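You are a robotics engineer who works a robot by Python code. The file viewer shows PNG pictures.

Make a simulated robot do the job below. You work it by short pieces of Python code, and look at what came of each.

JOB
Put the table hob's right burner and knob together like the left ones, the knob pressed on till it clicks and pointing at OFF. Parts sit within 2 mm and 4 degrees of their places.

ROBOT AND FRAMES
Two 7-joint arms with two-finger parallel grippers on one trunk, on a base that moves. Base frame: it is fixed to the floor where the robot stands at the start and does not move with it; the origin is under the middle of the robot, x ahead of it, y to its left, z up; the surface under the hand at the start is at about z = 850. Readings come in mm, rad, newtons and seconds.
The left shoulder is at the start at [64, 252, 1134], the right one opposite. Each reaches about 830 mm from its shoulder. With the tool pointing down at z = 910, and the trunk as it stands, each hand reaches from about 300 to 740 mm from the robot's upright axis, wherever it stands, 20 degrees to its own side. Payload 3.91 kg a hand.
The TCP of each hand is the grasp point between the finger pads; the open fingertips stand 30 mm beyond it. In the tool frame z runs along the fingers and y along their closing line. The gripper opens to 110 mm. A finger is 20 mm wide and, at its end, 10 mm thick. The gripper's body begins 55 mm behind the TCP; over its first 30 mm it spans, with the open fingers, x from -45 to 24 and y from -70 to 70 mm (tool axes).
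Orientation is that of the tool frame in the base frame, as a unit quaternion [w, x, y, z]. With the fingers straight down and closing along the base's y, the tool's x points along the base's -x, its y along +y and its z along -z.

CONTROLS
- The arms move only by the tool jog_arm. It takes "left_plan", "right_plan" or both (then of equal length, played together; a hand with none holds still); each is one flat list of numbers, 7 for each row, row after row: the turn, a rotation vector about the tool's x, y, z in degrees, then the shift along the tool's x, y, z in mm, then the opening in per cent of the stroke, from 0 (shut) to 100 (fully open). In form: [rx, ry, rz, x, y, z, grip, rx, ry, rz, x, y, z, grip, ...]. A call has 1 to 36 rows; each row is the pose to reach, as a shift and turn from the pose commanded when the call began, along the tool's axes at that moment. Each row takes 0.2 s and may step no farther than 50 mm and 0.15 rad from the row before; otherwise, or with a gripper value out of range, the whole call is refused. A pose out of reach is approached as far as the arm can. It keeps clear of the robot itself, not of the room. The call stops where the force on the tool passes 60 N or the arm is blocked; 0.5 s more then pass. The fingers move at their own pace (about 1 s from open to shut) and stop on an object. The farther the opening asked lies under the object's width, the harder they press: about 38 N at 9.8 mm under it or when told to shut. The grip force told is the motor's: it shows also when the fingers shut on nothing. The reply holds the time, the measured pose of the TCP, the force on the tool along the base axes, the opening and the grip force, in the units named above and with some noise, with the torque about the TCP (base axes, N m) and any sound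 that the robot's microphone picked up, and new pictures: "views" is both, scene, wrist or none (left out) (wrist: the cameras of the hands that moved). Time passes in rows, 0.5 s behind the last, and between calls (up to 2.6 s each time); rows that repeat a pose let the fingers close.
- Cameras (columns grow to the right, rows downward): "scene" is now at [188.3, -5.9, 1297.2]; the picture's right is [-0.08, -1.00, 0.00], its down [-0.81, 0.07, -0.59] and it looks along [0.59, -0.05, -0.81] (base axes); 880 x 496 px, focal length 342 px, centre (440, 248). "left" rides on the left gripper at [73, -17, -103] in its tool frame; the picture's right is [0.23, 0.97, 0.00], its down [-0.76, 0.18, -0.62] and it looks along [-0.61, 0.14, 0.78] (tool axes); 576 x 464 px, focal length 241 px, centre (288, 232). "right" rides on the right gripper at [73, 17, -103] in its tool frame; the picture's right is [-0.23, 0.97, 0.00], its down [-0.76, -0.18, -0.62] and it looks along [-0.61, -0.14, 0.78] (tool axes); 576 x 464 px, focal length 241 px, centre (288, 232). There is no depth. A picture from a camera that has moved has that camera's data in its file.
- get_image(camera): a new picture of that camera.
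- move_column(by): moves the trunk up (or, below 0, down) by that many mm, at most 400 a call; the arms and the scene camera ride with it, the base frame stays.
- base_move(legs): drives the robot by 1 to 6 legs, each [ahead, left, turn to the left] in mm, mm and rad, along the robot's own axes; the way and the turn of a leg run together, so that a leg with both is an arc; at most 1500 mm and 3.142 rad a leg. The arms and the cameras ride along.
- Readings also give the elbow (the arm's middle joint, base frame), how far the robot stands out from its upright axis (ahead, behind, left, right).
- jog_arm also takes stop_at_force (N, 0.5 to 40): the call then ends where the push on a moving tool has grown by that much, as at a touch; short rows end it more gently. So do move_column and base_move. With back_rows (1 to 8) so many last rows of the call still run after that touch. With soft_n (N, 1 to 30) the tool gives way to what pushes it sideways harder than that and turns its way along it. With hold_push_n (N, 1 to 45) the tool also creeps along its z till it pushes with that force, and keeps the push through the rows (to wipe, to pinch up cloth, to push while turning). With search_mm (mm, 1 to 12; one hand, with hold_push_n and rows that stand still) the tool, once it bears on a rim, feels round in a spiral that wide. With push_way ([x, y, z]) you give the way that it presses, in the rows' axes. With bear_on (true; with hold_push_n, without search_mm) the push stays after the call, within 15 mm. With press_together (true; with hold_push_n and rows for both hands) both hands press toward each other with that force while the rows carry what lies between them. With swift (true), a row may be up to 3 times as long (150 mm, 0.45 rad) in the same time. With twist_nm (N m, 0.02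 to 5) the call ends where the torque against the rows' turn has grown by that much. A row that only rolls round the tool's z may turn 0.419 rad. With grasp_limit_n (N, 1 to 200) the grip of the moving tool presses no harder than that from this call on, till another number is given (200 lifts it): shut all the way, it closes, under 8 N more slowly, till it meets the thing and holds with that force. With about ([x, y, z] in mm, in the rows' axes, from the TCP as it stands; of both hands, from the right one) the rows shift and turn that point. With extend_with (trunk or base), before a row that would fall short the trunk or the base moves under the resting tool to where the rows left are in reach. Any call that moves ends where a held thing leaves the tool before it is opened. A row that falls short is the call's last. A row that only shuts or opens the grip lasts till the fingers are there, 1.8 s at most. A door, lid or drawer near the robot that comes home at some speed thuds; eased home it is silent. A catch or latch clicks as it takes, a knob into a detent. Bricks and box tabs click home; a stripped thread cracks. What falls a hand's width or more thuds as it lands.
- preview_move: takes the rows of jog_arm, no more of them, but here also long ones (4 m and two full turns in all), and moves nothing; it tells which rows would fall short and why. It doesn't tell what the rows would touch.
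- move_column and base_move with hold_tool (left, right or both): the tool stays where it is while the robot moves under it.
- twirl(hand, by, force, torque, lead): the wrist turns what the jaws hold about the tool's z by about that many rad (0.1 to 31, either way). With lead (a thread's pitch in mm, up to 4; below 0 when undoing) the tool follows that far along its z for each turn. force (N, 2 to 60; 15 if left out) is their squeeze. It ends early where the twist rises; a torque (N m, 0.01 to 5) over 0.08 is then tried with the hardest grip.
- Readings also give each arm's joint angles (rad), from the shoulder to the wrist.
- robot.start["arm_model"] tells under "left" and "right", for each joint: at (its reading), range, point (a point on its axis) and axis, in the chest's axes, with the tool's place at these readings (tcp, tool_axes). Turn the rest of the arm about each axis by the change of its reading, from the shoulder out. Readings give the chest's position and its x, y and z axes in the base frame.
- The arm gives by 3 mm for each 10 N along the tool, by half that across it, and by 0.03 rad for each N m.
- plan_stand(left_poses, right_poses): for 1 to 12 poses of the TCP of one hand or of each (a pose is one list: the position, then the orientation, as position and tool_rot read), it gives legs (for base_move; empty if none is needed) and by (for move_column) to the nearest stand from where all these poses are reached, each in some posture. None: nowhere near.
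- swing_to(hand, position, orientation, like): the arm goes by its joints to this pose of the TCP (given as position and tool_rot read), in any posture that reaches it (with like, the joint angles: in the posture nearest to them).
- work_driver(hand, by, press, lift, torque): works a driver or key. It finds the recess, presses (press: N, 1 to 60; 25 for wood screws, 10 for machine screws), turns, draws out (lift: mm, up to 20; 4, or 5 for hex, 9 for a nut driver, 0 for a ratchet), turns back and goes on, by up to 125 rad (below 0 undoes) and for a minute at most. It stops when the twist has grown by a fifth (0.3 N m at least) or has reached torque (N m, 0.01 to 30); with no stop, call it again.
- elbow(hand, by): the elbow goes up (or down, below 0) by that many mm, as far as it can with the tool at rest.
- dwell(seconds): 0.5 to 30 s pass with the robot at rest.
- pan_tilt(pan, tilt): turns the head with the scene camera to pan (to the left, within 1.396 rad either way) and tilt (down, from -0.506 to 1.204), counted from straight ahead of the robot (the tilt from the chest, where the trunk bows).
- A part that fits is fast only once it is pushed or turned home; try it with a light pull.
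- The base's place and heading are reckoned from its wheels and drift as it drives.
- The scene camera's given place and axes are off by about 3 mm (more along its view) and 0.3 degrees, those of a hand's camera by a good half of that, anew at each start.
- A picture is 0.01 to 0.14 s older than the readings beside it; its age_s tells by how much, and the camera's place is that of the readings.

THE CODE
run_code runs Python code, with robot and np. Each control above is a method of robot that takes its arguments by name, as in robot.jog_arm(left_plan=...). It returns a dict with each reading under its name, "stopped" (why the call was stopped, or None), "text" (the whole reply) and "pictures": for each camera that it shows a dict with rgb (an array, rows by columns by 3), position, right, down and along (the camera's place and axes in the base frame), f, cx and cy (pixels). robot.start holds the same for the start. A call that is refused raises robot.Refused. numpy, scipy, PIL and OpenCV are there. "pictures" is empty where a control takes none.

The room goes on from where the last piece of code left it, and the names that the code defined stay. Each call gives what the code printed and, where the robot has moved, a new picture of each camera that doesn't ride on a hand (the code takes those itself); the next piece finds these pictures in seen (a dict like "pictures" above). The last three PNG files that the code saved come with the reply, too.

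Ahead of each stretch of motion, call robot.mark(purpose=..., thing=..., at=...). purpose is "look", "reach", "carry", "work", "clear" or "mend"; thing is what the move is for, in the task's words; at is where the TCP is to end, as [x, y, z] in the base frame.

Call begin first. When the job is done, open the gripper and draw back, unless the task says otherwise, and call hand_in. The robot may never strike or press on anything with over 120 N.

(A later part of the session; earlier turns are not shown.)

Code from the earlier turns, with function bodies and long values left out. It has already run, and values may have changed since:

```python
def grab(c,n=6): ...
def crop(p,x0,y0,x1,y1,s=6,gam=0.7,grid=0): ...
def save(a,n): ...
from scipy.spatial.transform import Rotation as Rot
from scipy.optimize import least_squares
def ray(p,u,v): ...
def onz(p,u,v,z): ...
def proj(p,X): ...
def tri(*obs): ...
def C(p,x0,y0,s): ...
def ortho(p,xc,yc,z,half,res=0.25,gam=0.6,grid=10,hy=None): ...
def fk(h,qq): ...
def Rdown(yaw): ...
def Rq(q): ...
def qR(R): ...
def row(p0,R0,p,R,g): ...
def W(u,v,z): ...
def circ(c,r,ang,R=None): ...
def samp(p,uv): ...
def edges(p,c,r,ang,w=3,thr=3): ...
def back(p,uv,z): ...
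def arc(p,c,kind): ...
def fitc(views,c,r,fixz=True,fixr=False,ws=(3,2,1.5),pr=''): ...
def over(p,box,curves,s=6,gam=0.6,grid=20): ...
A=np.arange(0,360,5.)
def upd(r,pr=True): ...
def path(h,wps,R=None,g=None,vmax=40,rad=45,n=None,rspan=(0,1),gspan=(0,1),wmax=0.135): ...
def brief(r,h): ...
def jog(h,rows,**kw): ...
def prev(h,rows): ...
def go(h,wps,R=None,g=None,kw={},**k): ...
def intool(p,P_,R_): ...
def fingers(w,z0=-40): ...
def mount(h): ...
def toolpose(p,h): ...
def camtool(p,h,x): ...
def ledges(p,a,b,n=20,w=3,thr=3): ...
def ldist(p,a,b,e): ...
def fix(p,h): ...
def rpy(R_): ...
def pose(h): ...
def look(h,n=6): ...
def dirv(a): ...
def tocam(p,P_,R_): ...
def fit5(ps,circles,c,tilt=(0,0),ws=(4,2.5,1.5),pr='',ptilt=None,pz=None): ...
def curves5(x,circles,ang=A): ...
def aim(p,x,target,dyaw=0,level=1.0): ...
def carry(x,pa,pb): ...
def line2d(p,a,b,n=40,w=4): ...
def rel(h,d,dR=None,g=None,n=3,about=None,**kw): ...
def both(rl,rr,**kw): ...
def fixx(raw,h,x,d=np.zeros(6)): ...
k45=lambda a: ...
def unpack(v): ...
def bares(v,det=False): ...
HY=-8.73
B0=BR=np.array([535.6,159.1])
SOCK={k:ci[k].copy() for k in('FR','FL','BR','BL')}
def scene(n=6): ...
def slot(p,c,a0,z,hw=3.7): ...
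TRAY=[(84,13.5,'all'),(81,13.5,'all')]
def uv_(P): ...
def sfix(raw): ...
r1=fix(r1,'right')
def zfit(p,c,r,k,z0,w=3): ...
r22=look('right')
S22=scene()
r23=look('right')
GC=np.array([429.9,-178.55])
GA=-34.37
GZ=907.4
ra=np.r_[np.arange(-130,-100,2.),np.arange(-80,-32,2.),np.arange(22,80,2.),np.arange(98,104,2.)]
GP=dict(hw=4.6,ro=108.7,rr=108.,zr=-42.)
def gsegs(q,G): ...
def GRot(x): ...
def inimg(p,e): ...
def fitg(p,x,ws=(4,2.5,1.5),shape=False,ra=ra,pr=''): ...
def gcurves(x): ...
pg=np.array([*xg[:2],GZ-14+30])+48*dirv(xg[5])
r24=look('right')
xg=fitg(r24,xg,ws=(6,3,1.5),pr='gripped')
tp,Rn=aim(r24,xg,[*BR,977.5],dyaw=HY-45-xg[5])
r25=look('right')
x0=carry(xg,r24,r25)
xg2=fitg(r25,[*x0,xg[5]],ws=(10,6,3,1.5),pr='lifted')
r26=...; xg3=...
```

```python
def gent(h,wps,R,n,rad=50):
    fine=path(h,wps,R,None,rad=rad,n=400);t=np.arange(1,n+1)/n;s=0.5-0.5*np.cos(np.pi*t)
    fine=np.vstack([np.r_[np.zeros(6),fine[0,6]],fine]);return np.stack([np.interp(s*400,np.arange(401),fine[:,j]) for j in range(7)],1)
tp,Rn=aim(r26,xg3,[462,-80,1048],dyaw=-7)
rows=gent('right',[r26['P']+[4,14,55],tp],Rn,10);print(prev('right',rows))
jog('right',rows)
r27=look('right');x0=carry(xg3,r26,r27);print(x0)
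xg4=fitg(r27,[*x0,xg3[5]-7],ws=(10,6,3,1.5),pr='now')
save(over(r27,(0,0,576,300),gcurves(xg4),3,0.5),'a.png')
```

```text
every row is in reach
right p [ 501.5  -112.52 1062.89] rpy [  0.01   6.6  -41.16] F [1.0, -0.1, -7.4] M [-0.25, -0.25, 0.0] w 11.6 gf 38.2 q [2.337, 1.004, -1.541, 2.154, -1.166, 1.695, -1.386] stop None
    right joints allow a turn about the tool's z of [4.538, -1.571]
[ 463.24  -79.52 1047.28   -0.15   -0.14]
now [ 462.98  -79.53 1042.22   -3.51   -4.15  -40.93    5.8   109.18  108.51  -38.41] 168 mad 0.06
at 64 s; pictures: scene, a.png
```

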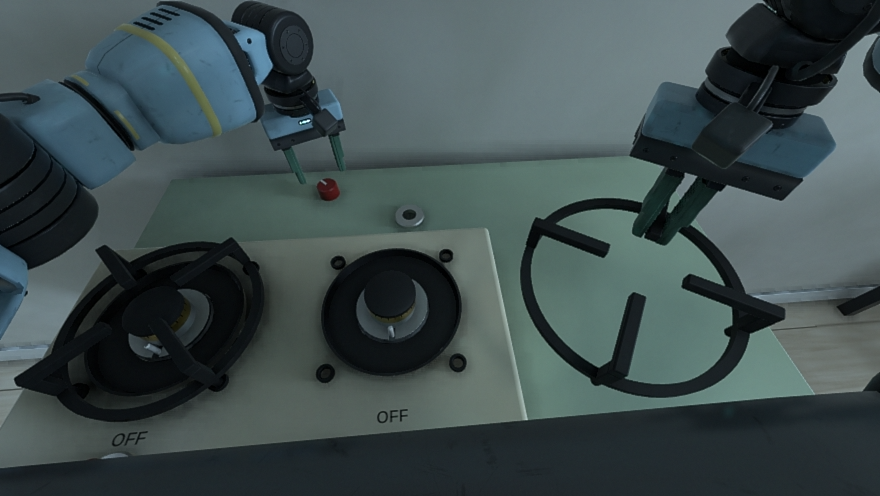

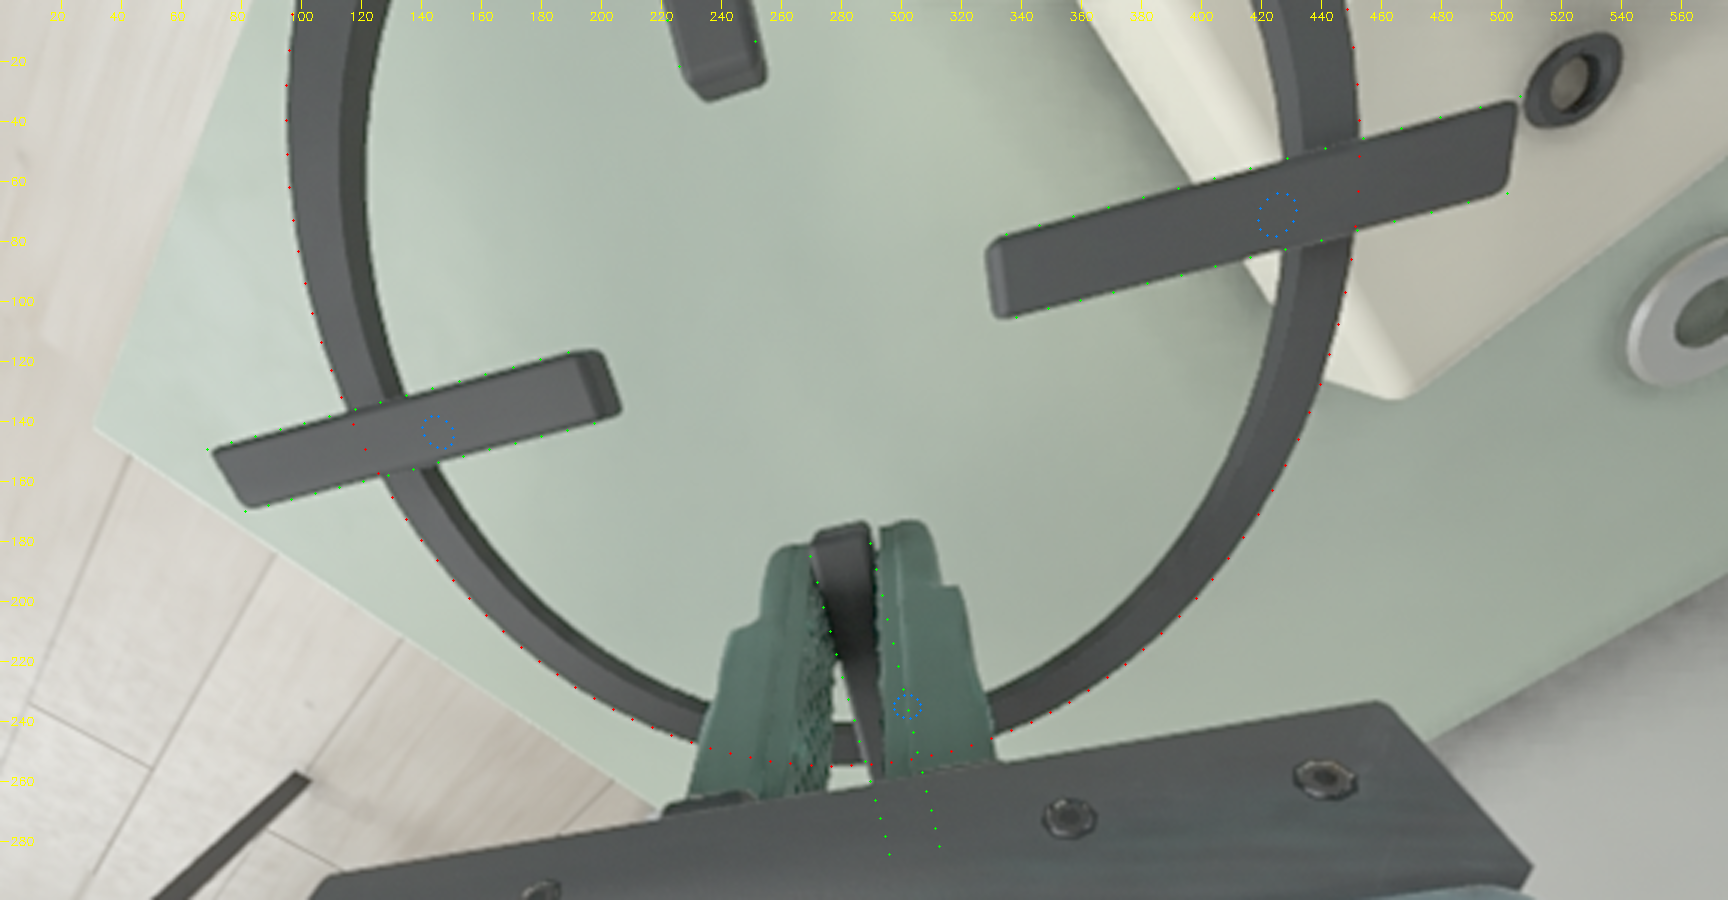

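```python
FZ=-60.2
def feet(x): return np.array([x[:3]+GRot(x).apply(103.2*dirv(a)+[0,0,FZ]) for a in(0,90,180,270)])
SN=['BR','BL','FL','FR'];SK=np.array([np.r_[BR,923]+103.2*dirv(HY-45+a) for a in(0,90,180,270)])
print(feet(xg4),SK)
dy=HY-45-xg4[5];dR=Rot.from_euler('z',dy,degrees=True);f=feet(xg4)[2]
tp=np.r_[SK[2,:2],938]+dR.apply(r27['P']-f);Rn=dR*r27['R'];print(tp)
rows=gent('right',[[*tp[:2],r27['P'][2]],tp],Rn,16,rad=30);print(prev('right',rows))
jog('right',rows)
r28=look('right');S28=scene();x0=carry(xg4,r27,r28);print(x0)
xg5=fitg(r28,[*x0,HY-45],ws=(10,6,3,1.5),pr='now');print(feet(xg5))
save(over(r28,(0,0,576,300),gcurves(xg5)+[circ(s_,9.5,A[::4]) for s_ in SK],3,0.5),'a.png')
save(over(S28,(270,190,510,420),gcurves(xg5),5,0.5),'b.png')
```

```text
[[ 544.95 -150.52  992.06]
 [ 534.94   -5.23  982.41]
 [ 389.72  -15.9   972.52]
 [ 399.73 -161.18  982.17]] [[596.65  75.9  923.  ]
 [618.8  220.15 923.  ]
 [474.55 242.3  923.  ]
 [452.4   98.05 923.  ]]
[ 562.15  123.32 1028.37]
every row is in reach
right p [ 562.74  122.29 1029.9 ] rpy [ -0.22   6.94 -54.07] F [0.1, 0.8, -7.6] M [-0.26, -0.21, 0.01] w 11.9 gf 38.3 q [2.286, 0.281, -1.613, 1.813, -1.237, 1.463, -0.833] stop None
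    right joints allow a turn about the tool's z of [4.189, -2.094]
[ 532.41  163.09 1009.53   -4.2    -2.88]
now [ 532.32  163.01 1006.37   -6.81   -4.88  -53.77    5.8   109.18  108.51  -38.41] 130 mad 0.09
[[597.78  73.53 961.85]
 [620.68 216.87 946.66]
 [477.07 238.24 931.78]
 [454.17  94.9  946.97]]
at 68 s; pictures: scene, a.png, b.png
```

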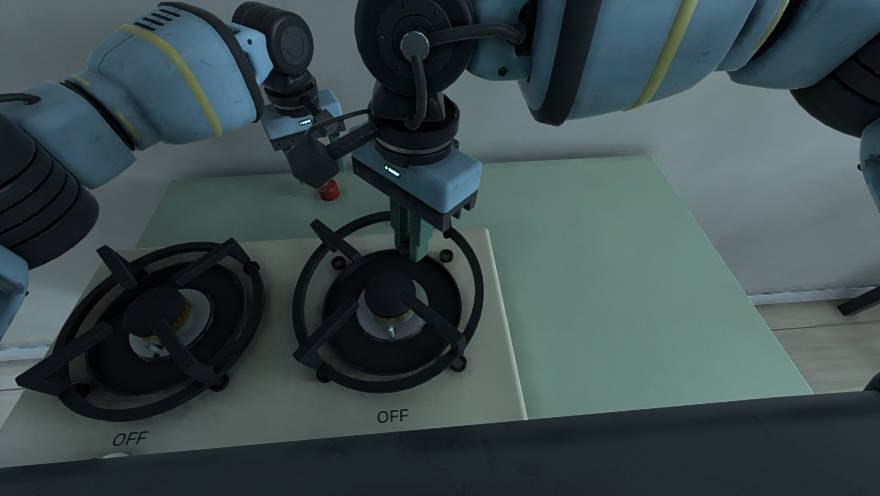

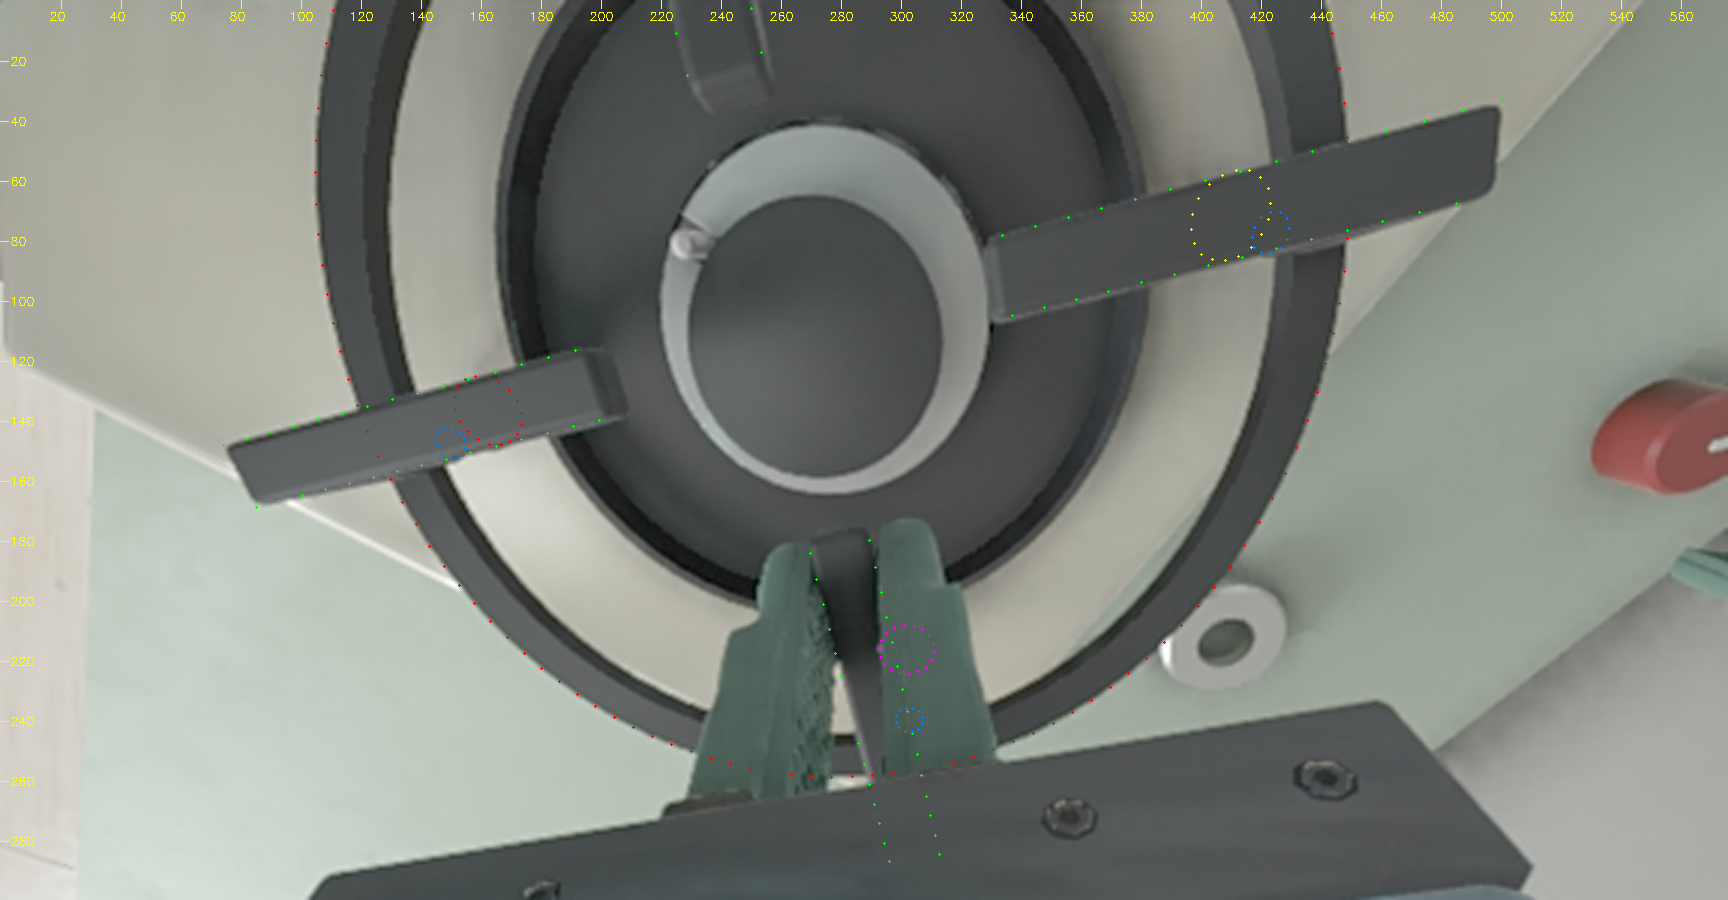

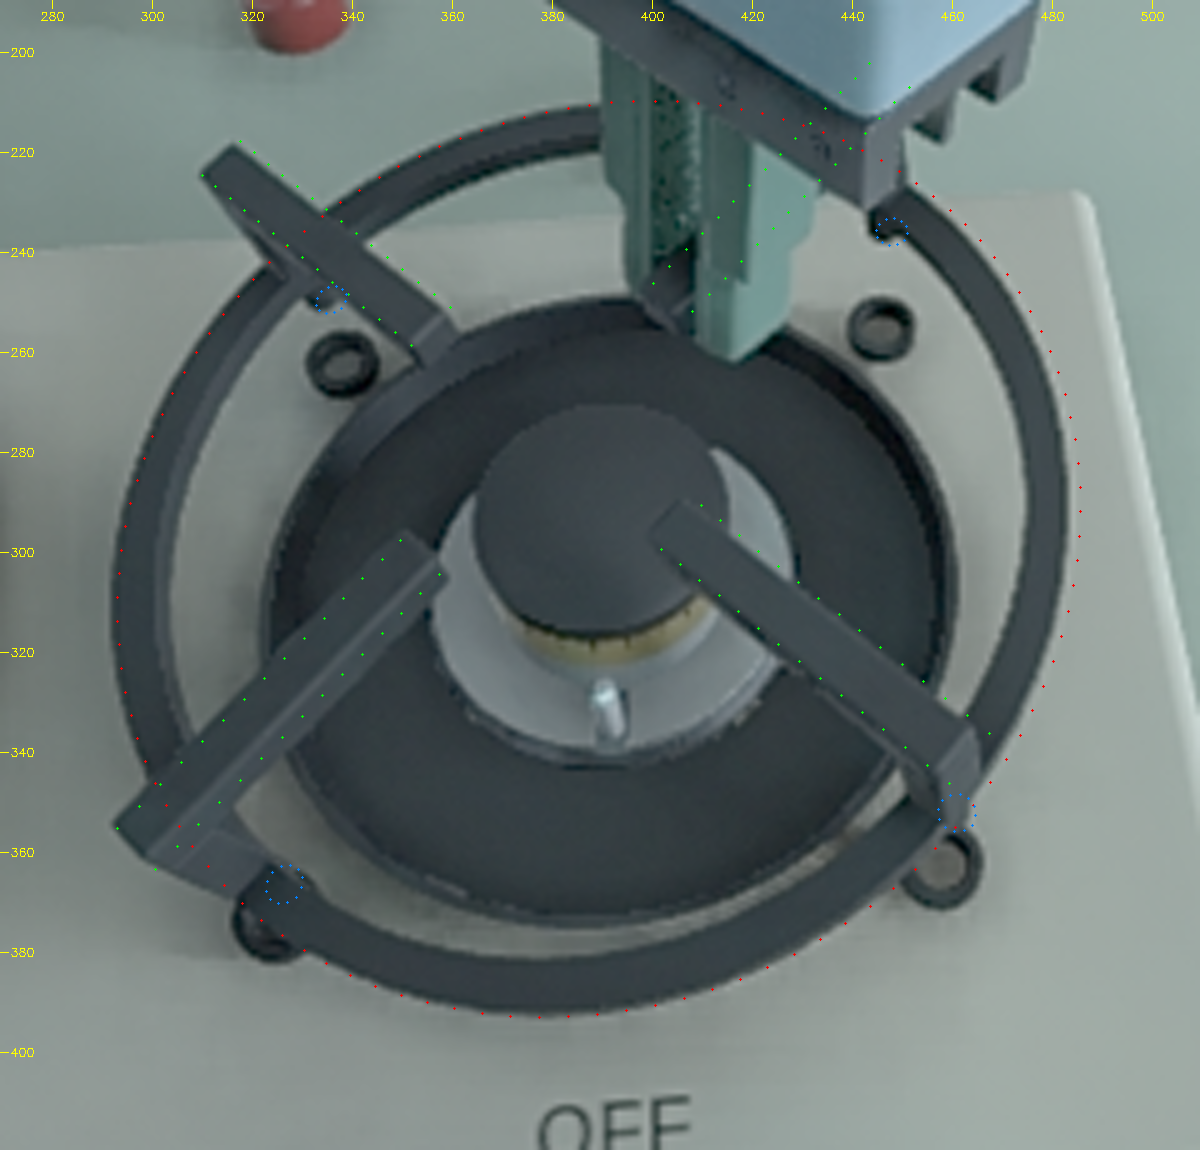

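```python
TRC=np.array([535.07,158.6,917.05]);SKM=np.array([SOCK[n][:3] for n in SN]);print(SKM.mean(0))
SK=np.array([np.r_[535.45,159.1,923]+103.2*dirv(HY-45+a) for a in(0,90,180,270)])
def gcheck(r,S,x0,ws=(6,3,1.5)):
    xg=fitg(r,x0,ws=ws,pr='hand')
    t=fit5([r],TRAY,TRC,ws=(6,3,2,1.5),pr='tray',ptilt=0.3);d=TRC-t[:3]
    fh=feet(xg)+d-SK
    xs=fitg(S,xg+np.r_[d,0,0,0],ws=(2.5,1.5),pr='scene',ra=np.r_[np.arange(-78,-4,3.),np.arange(48,80,3.),np.arange(102,170,3.)])
    ts=fitc([(S,'far')],[535,158.6,930.55],84,fixr=True);ds=np.r_[TRC[:2]-ts[:2],0]
    print('scene sockets',[fitc([(S,'far')],SKM[i],9.4,fixr=True,ws=(2,1.5))[:2]-SKM[i,:2] for i in(0,1)],-ds)
    fs=feet(xs)+ds-SK;print(np.c_[fh,fs]);return xg,fh,fs
xg5,fh,fs=gcheck(r28,S28,xg5)
for p in(r22,):
    fitc([(p,'all')],[*SOCK['FR'][:2]-[1,1],923],6,pr='socket inner')
```

```text
[535.39 159.13 923.54]
hand [ 532.32  163.01 1006.37   -6.81   -4.88  -53.77    5.8   109.18  108.51  -38.41] 130 mad 0.09
tray [534.52 156.75 917.44   0.    -0.  ] n 107 mad 0.08 [-0.01, -0.02]
scene [ 534.07  164.98 1005.29   -6.82   -4.67  -53.73    5.8   109.18  108.51  -38.41] 132 mad 0.12
scene sockets [array([-0.15,  0.1 ]), array([-0.09,  0.04])] [-0.08  0.02 -0.  ]
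[[ 1.83 -0.51 38.46  2.99 -0.4  37.54]
 [ 2.58 -1.43 23.27  3.62 -1.31 22.24]
 [ 3.23 -2.21  8.39  4.2  -2.16  7.89]
 [ 2.48 -1.3  23.58  3.57 -1.25 23.2 ]]
socket inner [451.    97.06 923.     6.7 ] n 79 mad 0.09
at 68 s; pictures: none, as the robot has not moved
```

```python
p,R_=pose('right');d=np.array([-3.7,2.4,0])
go('right',[p+d+[0,0,-3],p+d+[0,0,-14.5]],R_,0,n=7,rad=2,kw=dict(stop_at_force=5))
r29=look('right');S29=scene()
xg6,fh,fs=gcheck(r29,S29,[*carry(xg5,r28,r29),xg5[5]])
save(crop(S29,280,200,500,410,6,0.45),'b.png')
```

```text
right p [ 560.01  125.12 1017.71] rpy [ -0.28   6.95 -54.1 ] F [-0.2, -0.5, -7.7] M [-0.29, -0.17, 0.07] w 11.9 gf 38.4 q [2.267, 0.278, -1.625, 1.829, -1.26, 1.443, -0.819] stop stopped in row 7 (right hand): the force on the tool changed by as much as was asked; the commanded pose now lies on the row's line, as far along as the tool got
    right joints allow a turn about the tool's z of [4.189, -2.269]
    stopped in row 7 (right hand) the force on the tool changed by as much as was asked; the commanded pose now lies on the row's line, as far along as the tool got
hand [529.53 165.81 994.11  -6.92  -4.89 -53.76   5.8  109.18 108.51 -38.41] 130 mad 0.09
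tray [534.46 157.15 917.84   0.01  -0.  ] n 99 mad 0.09 [-0.0, -0.0]
scene [531.47 167.31 992.5   -6.88  -4.67 -53.69   5.8  109.18 108.51 -38.41] 133 mad 0.12
scene sockets [array([-0.19,  0.24]), array([ 1.15, -0.14])] [-0.03  0.02 -0.  ]
[[-0.88  1.81 25.98  0.4   1.94 24.85]
 [-0.15  0.86 10.5   0.92  1.02  9.38]
 [ 0.5   0.03 -4.43  1.49  0.05 -4.99]
 [-0.23  0.98 11.04  0.97  0.96 10.48]]
at 70 s; pictures: scene, b.png
```

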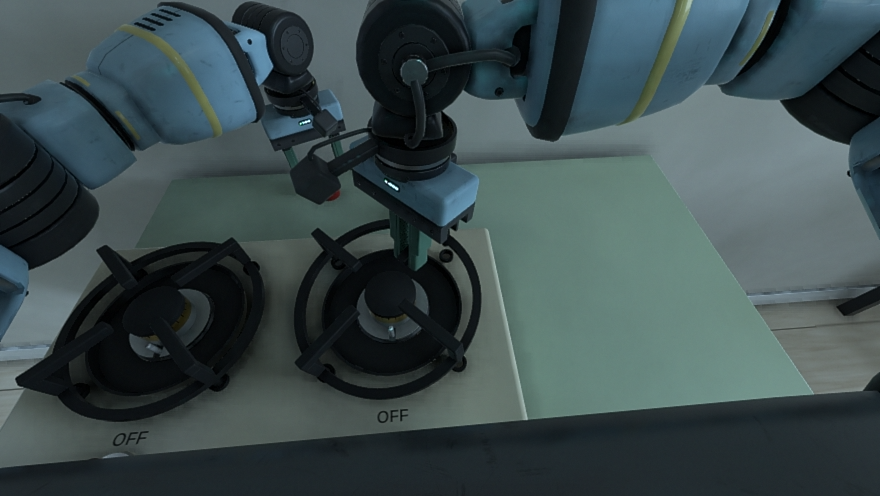

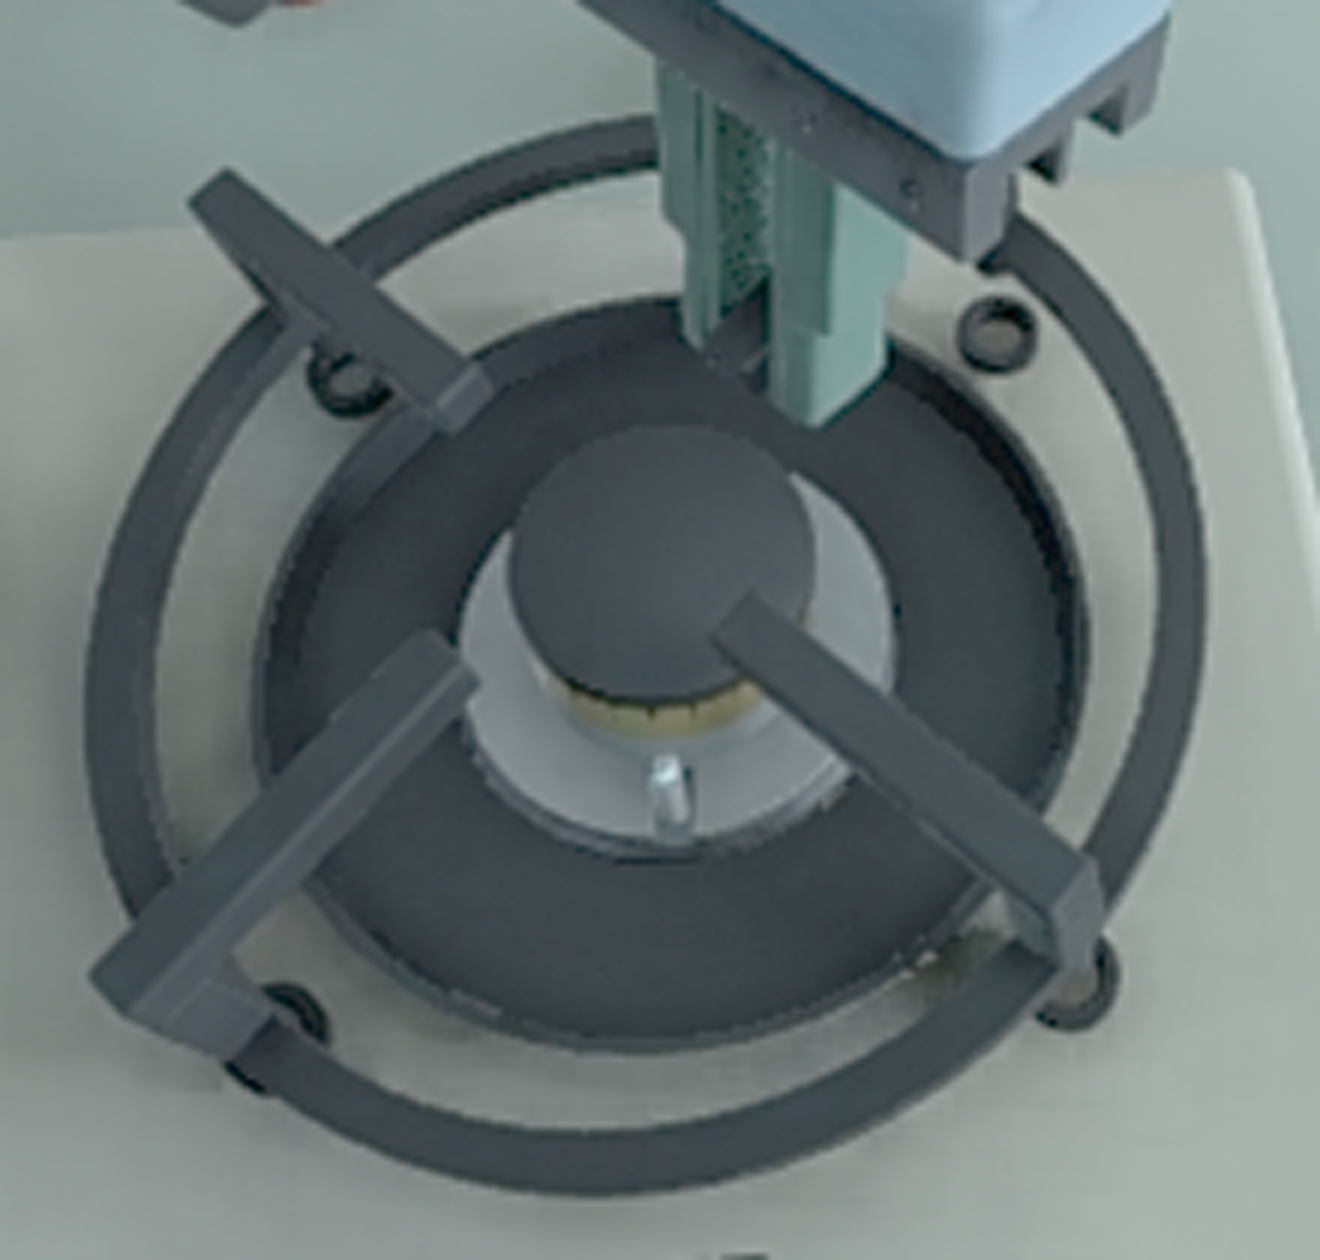

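```python
tgt=np.array([535.45,159.1,977.2])-np.array([0.61+0.45,1.45,-0.8])-[0,0,0.8]
tp,Rn=aim(r29,xg6,tgt,dyaw=0);print(tp-r29['P'])
go('right',[tp],Rn,0,n=8,kw=dict(stop_at_force=13))
r30=look('right');S30=scene()
xg7,fh,fs=gcheck(r30,S30,[*carry(xg6,r29,r30),xg6[5]])
save(crop(S30,280,200,500,410,6,0.45),'b.png')
```

```text
[  6.54 -10.55 -24.65]
right p [566.52 115.17 995.35] rpy [  0.01  15.48 -53.91] F [-0.1, -0.4, -0.7] M [0.01, -0.01, 0.04] w 11.9 gf 38.1 q [2.164, 0.353, -1.607, 1.81, -1.237, 1.384, -0.923] stop None
    right joints allow a turn about the tool's z of [4.538, -2.094]
hand [534.17 158.21 979.53   0.1   -0.19 -53.67   5.8  109.18 108.51 -38.41] 124 mad 0.09
tray [534.42 157.46 918.43  -0.01  -0.  ] n 108 mad 0.13 [0.07, -0.1]
scene [536.36 159.25 977.47   0.11   0.07 -53.54   5.8  109.18 108.51 -38.41] 132 mad 0.13
scene sockets [array([ 6.45, -2.47]), array([-2.47,  0.73])] [ 0.22 -0.06 -0.  ]
[[-0.33  0.43 -5.    0.89  0.53 -5.97]
 [-0.49  0.46 -4.67  0.41  0.6  -5.72]
 [-0.52  0.3  -5.1   0.34  0.13 -5.49]
 [-0.36  0.27 -5.44  0.82  0.06 -5.75]]
at 72 s; pictures: scene, b.png
```

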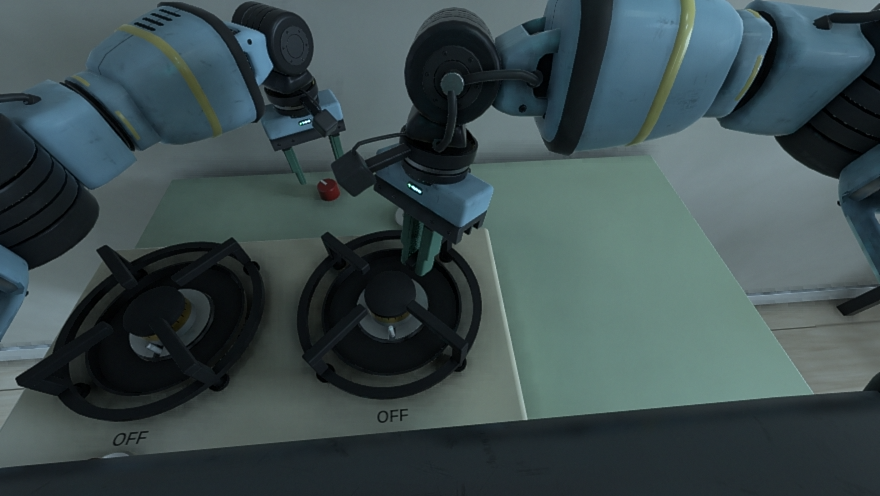

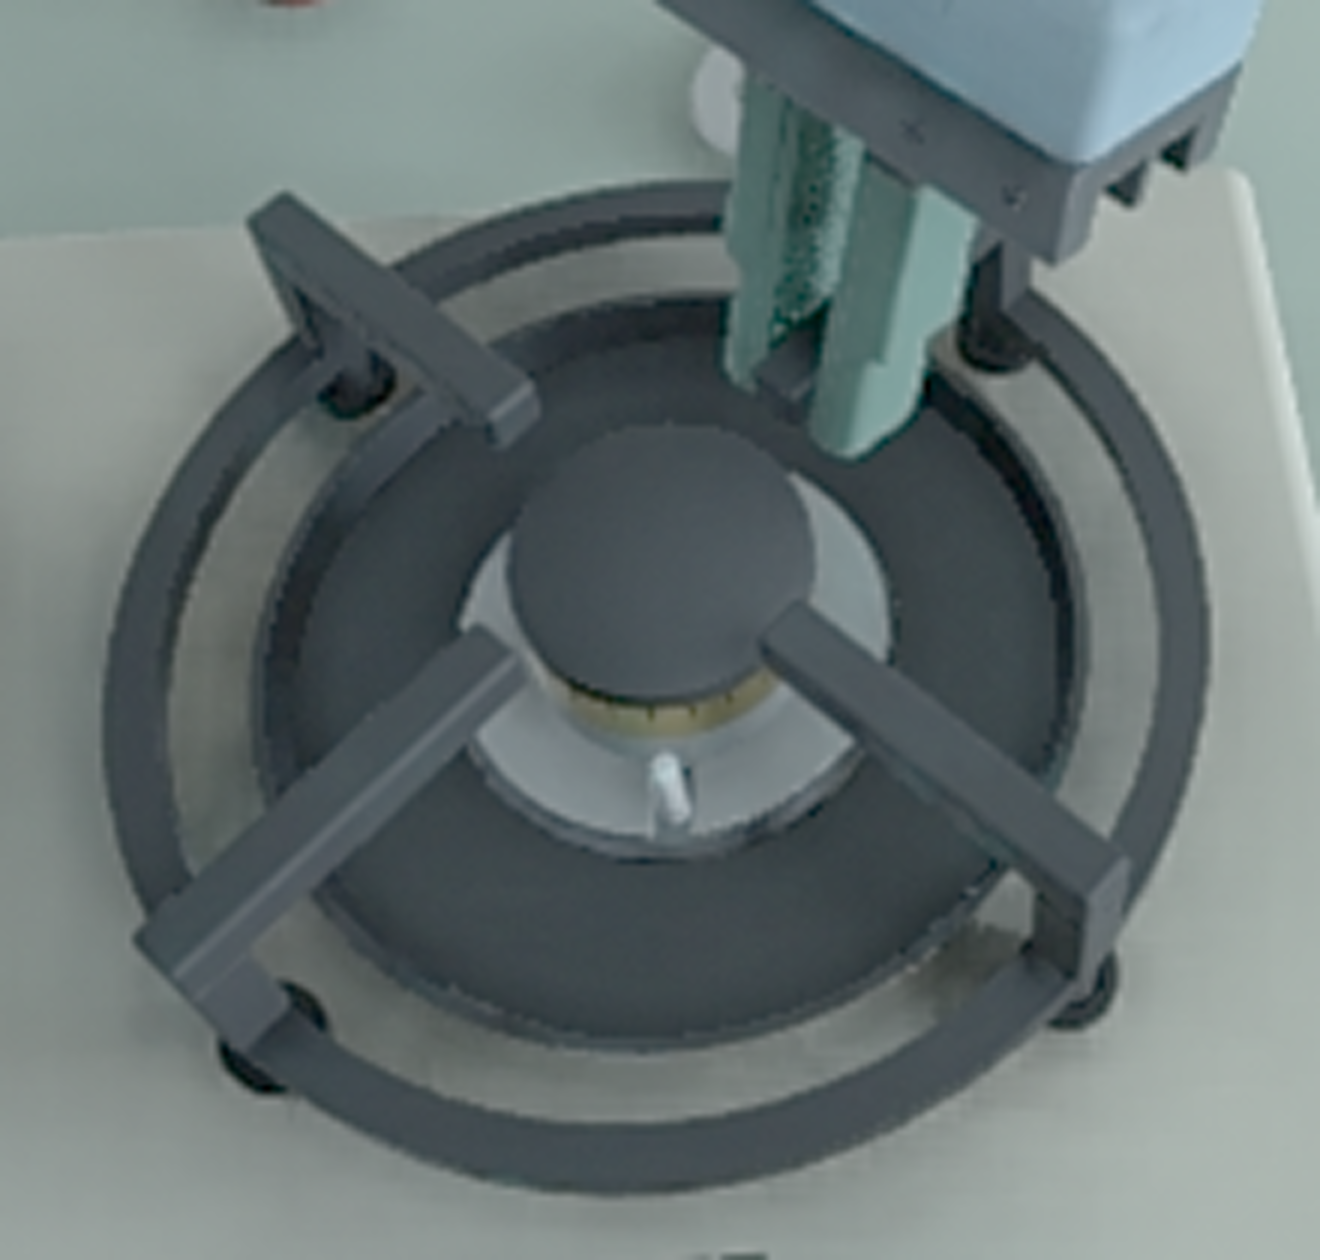

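```python
p,R_=pose('right')
robot.mark(purpose='clear',thing='pan grate',at=list(p+R_.apply([0,0,-42])))
jog('right',[[0,0,0,0,0,0,24],[0,0,0,0,0,-10,24],[0,0,0,0,0,-28,30],[0,0,0,0,0,-42,45]])
r31=look('right');S31=scene();xg8,fh,fs=gcheck(r31,S31,xg7)
fitg(S31,[575.2,417.1,977.5,0,0,HY-45],ws=(3,2,1.5),pr='left grate',ra=np.r_[np.arange(20,80,3.),np.arange(100,170,3.)])
l19=look('left')
k1=fitc([(l19,'all')],[832.5,241.5,870.3],16.7,pr='top',ws=(4,2,1.5))
k2=fitc([(l19,'near')],[*k1[:2],847],18.4,pr='bottom',ws=(3,2,1.5))
save(ortho(l19,*k1[:2],870.3,30,0.06,0.6,5),'a.png')
```

```text
right p [ 571.    104.99 1032.23] rpy [  0.25  15.42 -54.09] F [-0.1, -0.8, -0.1] M [0.0, -0.01, 0.03] w 49.8 gf 0.1 q [2.213, 0.374, -1.553, 1.789, -1.178, 1.45, -0.939] stop None
    right joints allow a turn about the tool's z of [4.538, -2.094]
hand [534.09 158.17 977.76   0.19  -0.21 -53.51   5.8  109.18 108.51 -38.41] 120 mad 0.10
tray [534.2  157.66 916.83  -0.01   0.01] n 117 mad 0.10 [0.08, -0.1]
scene [536.35 159.02 977.47   0.14   0.07 -53.49   5.8  109.18 108.51 -38.41] 138 mad 0.13
scene sockets [array([-1.29, -1.41]), array([-0.62, -0.37])] [ 0.02 -0.08 -0.  ]
[[ 0.03  0.44 -5.27  1.16  0.4  -6.01]
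 [-0.52  0.52 -4.72  0.54  0.5  -5.68]
 [-0.6  -0.02 -5.16  0.45 -0.12 -5.46]
 [-0.05 -0.11 -5.72  1.06 -0.21 -5.79]]
left grate [576.01 417.59 977.74   0.15   0.16 -53.7    5.8  109.18 108.51 -38.41] 124 mad 0.13
top [832.02 241.6  870.3   17.85] n 90 mad 0.08
bottom [832.46 241.8  847.    18.92] n 51 mad 0.08
at 74 s; pictures: scene, a.png
```

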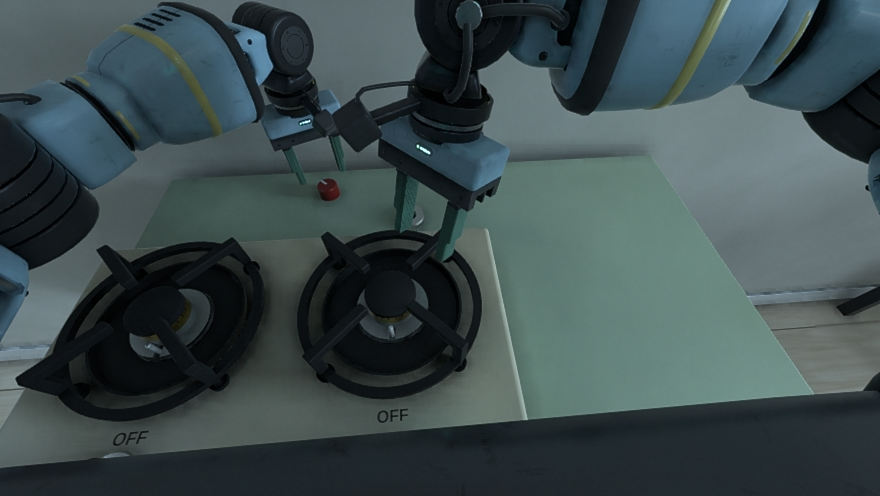

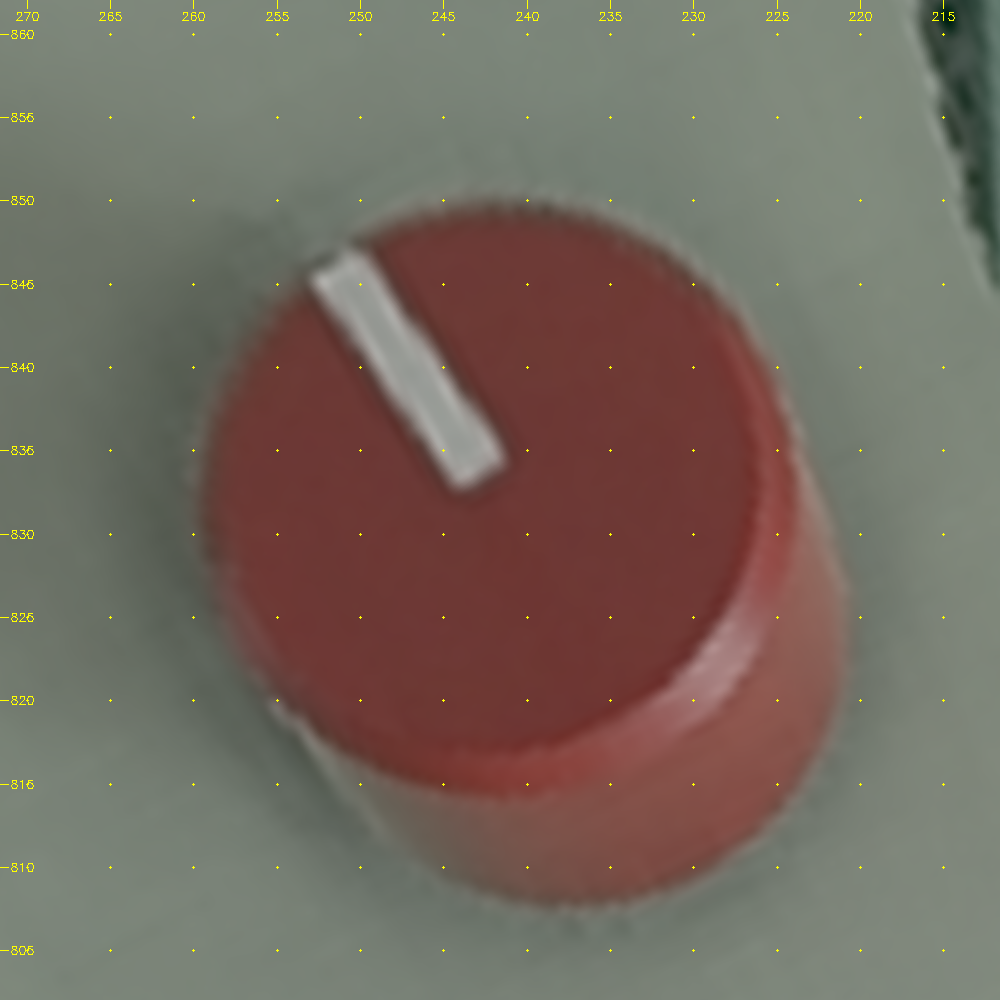

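```python
pg=np.array([832.2,241.7,884.5])
robot.mark(purpose='reach',thing='knob',at=list(pg))
go('left',[pg],Rdown(15),47,n=4)
l20=look('left');k1=fitc([(l20,'all')],[*(l20['P'][:2]),870],17.85,pr='shoulder',ws=(5,2,1.5));print(k1[:3]-l20['P'])
if np.linalg.norm(k1[:2]-l20['P'][:2])<2.5:
    jog('left',[[0,0,0,0,0,0,20]]*2)
l21=look('left');k1=fitc([(l21,'all')],[*(l21['P'][:2]),870],17.85,pr='shoulder',ws=(4,2,1.5));print(k1[:3]-l21['P'])
k2=fitc([(l21,'near')],[*k1[:2],847],18.8,pr='bottom',ws=(3,2,1.5))
save(crop(l21,220,130,360,260,10,0.7,20),'a.png')
```

```text
left p [830.22 239.64 882.95] rpy [ 0.16  0.07 14.98] F [0.4, 0.2, 0.3] M [0.02, 0.0, -0.01] w 52.2 gf 0.0 q [1.923, 0.278, -1.567, 0.894, 1.504, -1.484, 1.033] stop None
    left joints allow a turn about the tool's z of [4.014, -1.92]
shoulder [830.12 240.07 870.    17.68] n 83 mad 0.11
[ -0.1    0.43 -12.95]
left p [830.23 239.77 882.87] rpy [ 0.16  0.06 15.  ] F [0.3, 0.2, 0.1] M [-0.01, -0.01, 0.02] w 35.2 gf 37.9 q [1.923, 0.278, -1.567, 0.895, 1.504, -1.484, 1.035] stop None
    left_mean force [0.11, 0.06, 0.09]
    right_mean force [-0.27, 0.06, -0.12]
    left joints allow a turn about the tool's z of [4.014, -1.92]
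shoulder [830.28 239.82 870.    17.72] n 81 mad 0.14
[  0.04   0.05 -12.87]
bottom [831.11 240.32 847.    19.03] n 50 mad 0.07
at 76 s; pictures: scene, a.png
```

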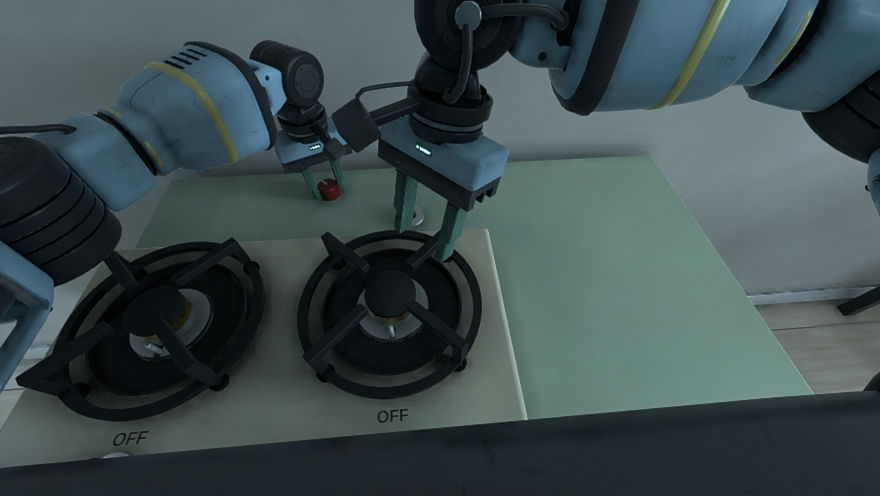

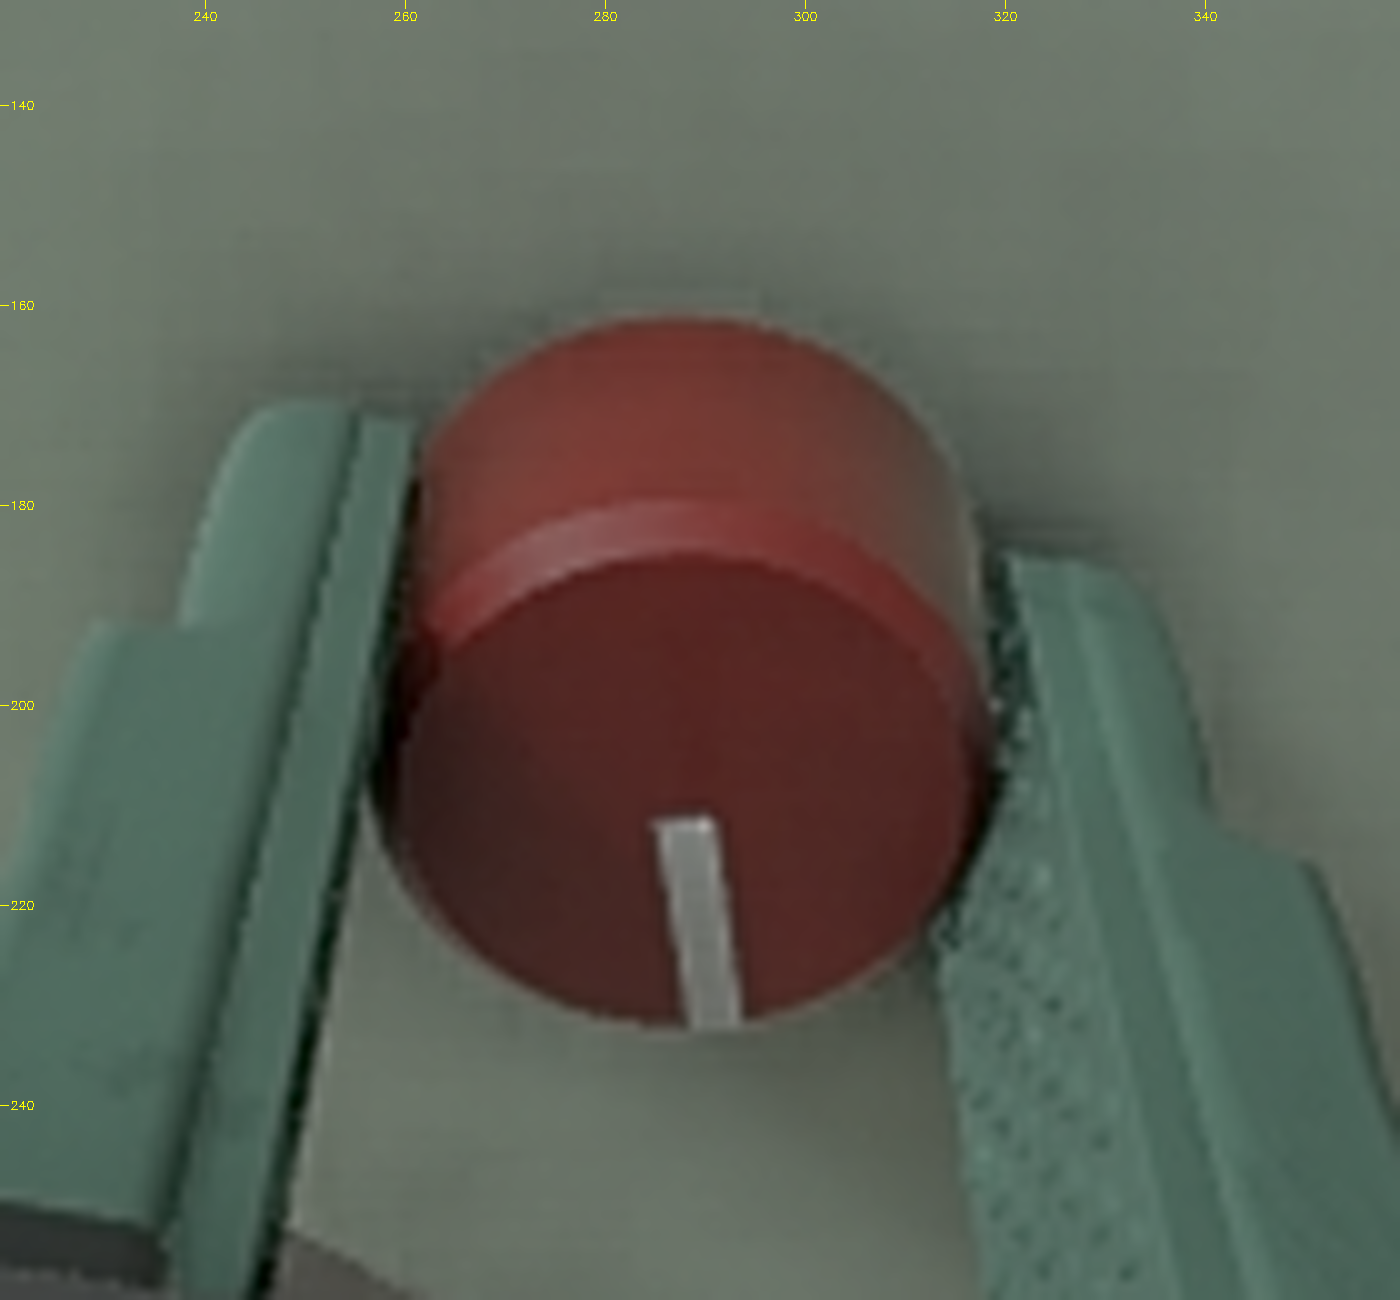

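```python
wl=np.array(W(0,240,1040));pb=np.array([741.2,105.7,0])
rl=path('left',[[815,248,1040],wl],Rdown(-27.6),20,rad=70,rspan=(0.25,1));print(len(rl))
rr=path('right',[pb+[-6,0,1032],pb+[0,0,915]],Rdown(HY),60,rad=60,n=len(rl),rspan=(0,0.85))
robot.mark(purpose='reach',thing='knob bezel',at=list(pb+[0,0,879]))
both(rl,rr)
r32=look('right');l22=look('left');S32=scene()
b1=fitc([(r32,'far')],[741.2,105.7,854],24.5,pr='top',ws=(5,2,1.5))
save(crop(r32,210,100,360,230,10,0.7,20),'a.png');save(crop(l22,0,0,576,300,3,0.6,20),'b.png')
```

```text
13
left p [ 572.31  396.6  1040.75] rpy [  0.09  -0.33 -27.45] F [-0.2, -0.4, -0.1] M [0.01, -0.02, 0.01] w 34.9 gf 38.2 q [2.154, 1.134, -1.379, 2.267, 1.799, -1.763, 0.834] stop None
    left joints allow a turn about the tool's z of [3.84, -2.094]
    right joints allow a turn about the tool's z of [5.236, -0.698]
right p [741.48 105.77 914.23] rpy [-0.24 -0.2  -8.71] F [-0.4, 0.0, 0.2] M [0.03, 0.02, -0.01] w 64.7 gf 0.0 q [2.042, 0.002, -1.709, 1.004, -1.496, 1.459, -2.145] stop None
    left joints allow a turn about the tool's z of [3.84, -2.094]
    right joints allow a turn about the tool's z of [5.236, -0.698]
top [737.42 104.53 854.    26.6 ] n 48 mad 0.09
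at 79 s; pictures: scene, a.png, b.png
```

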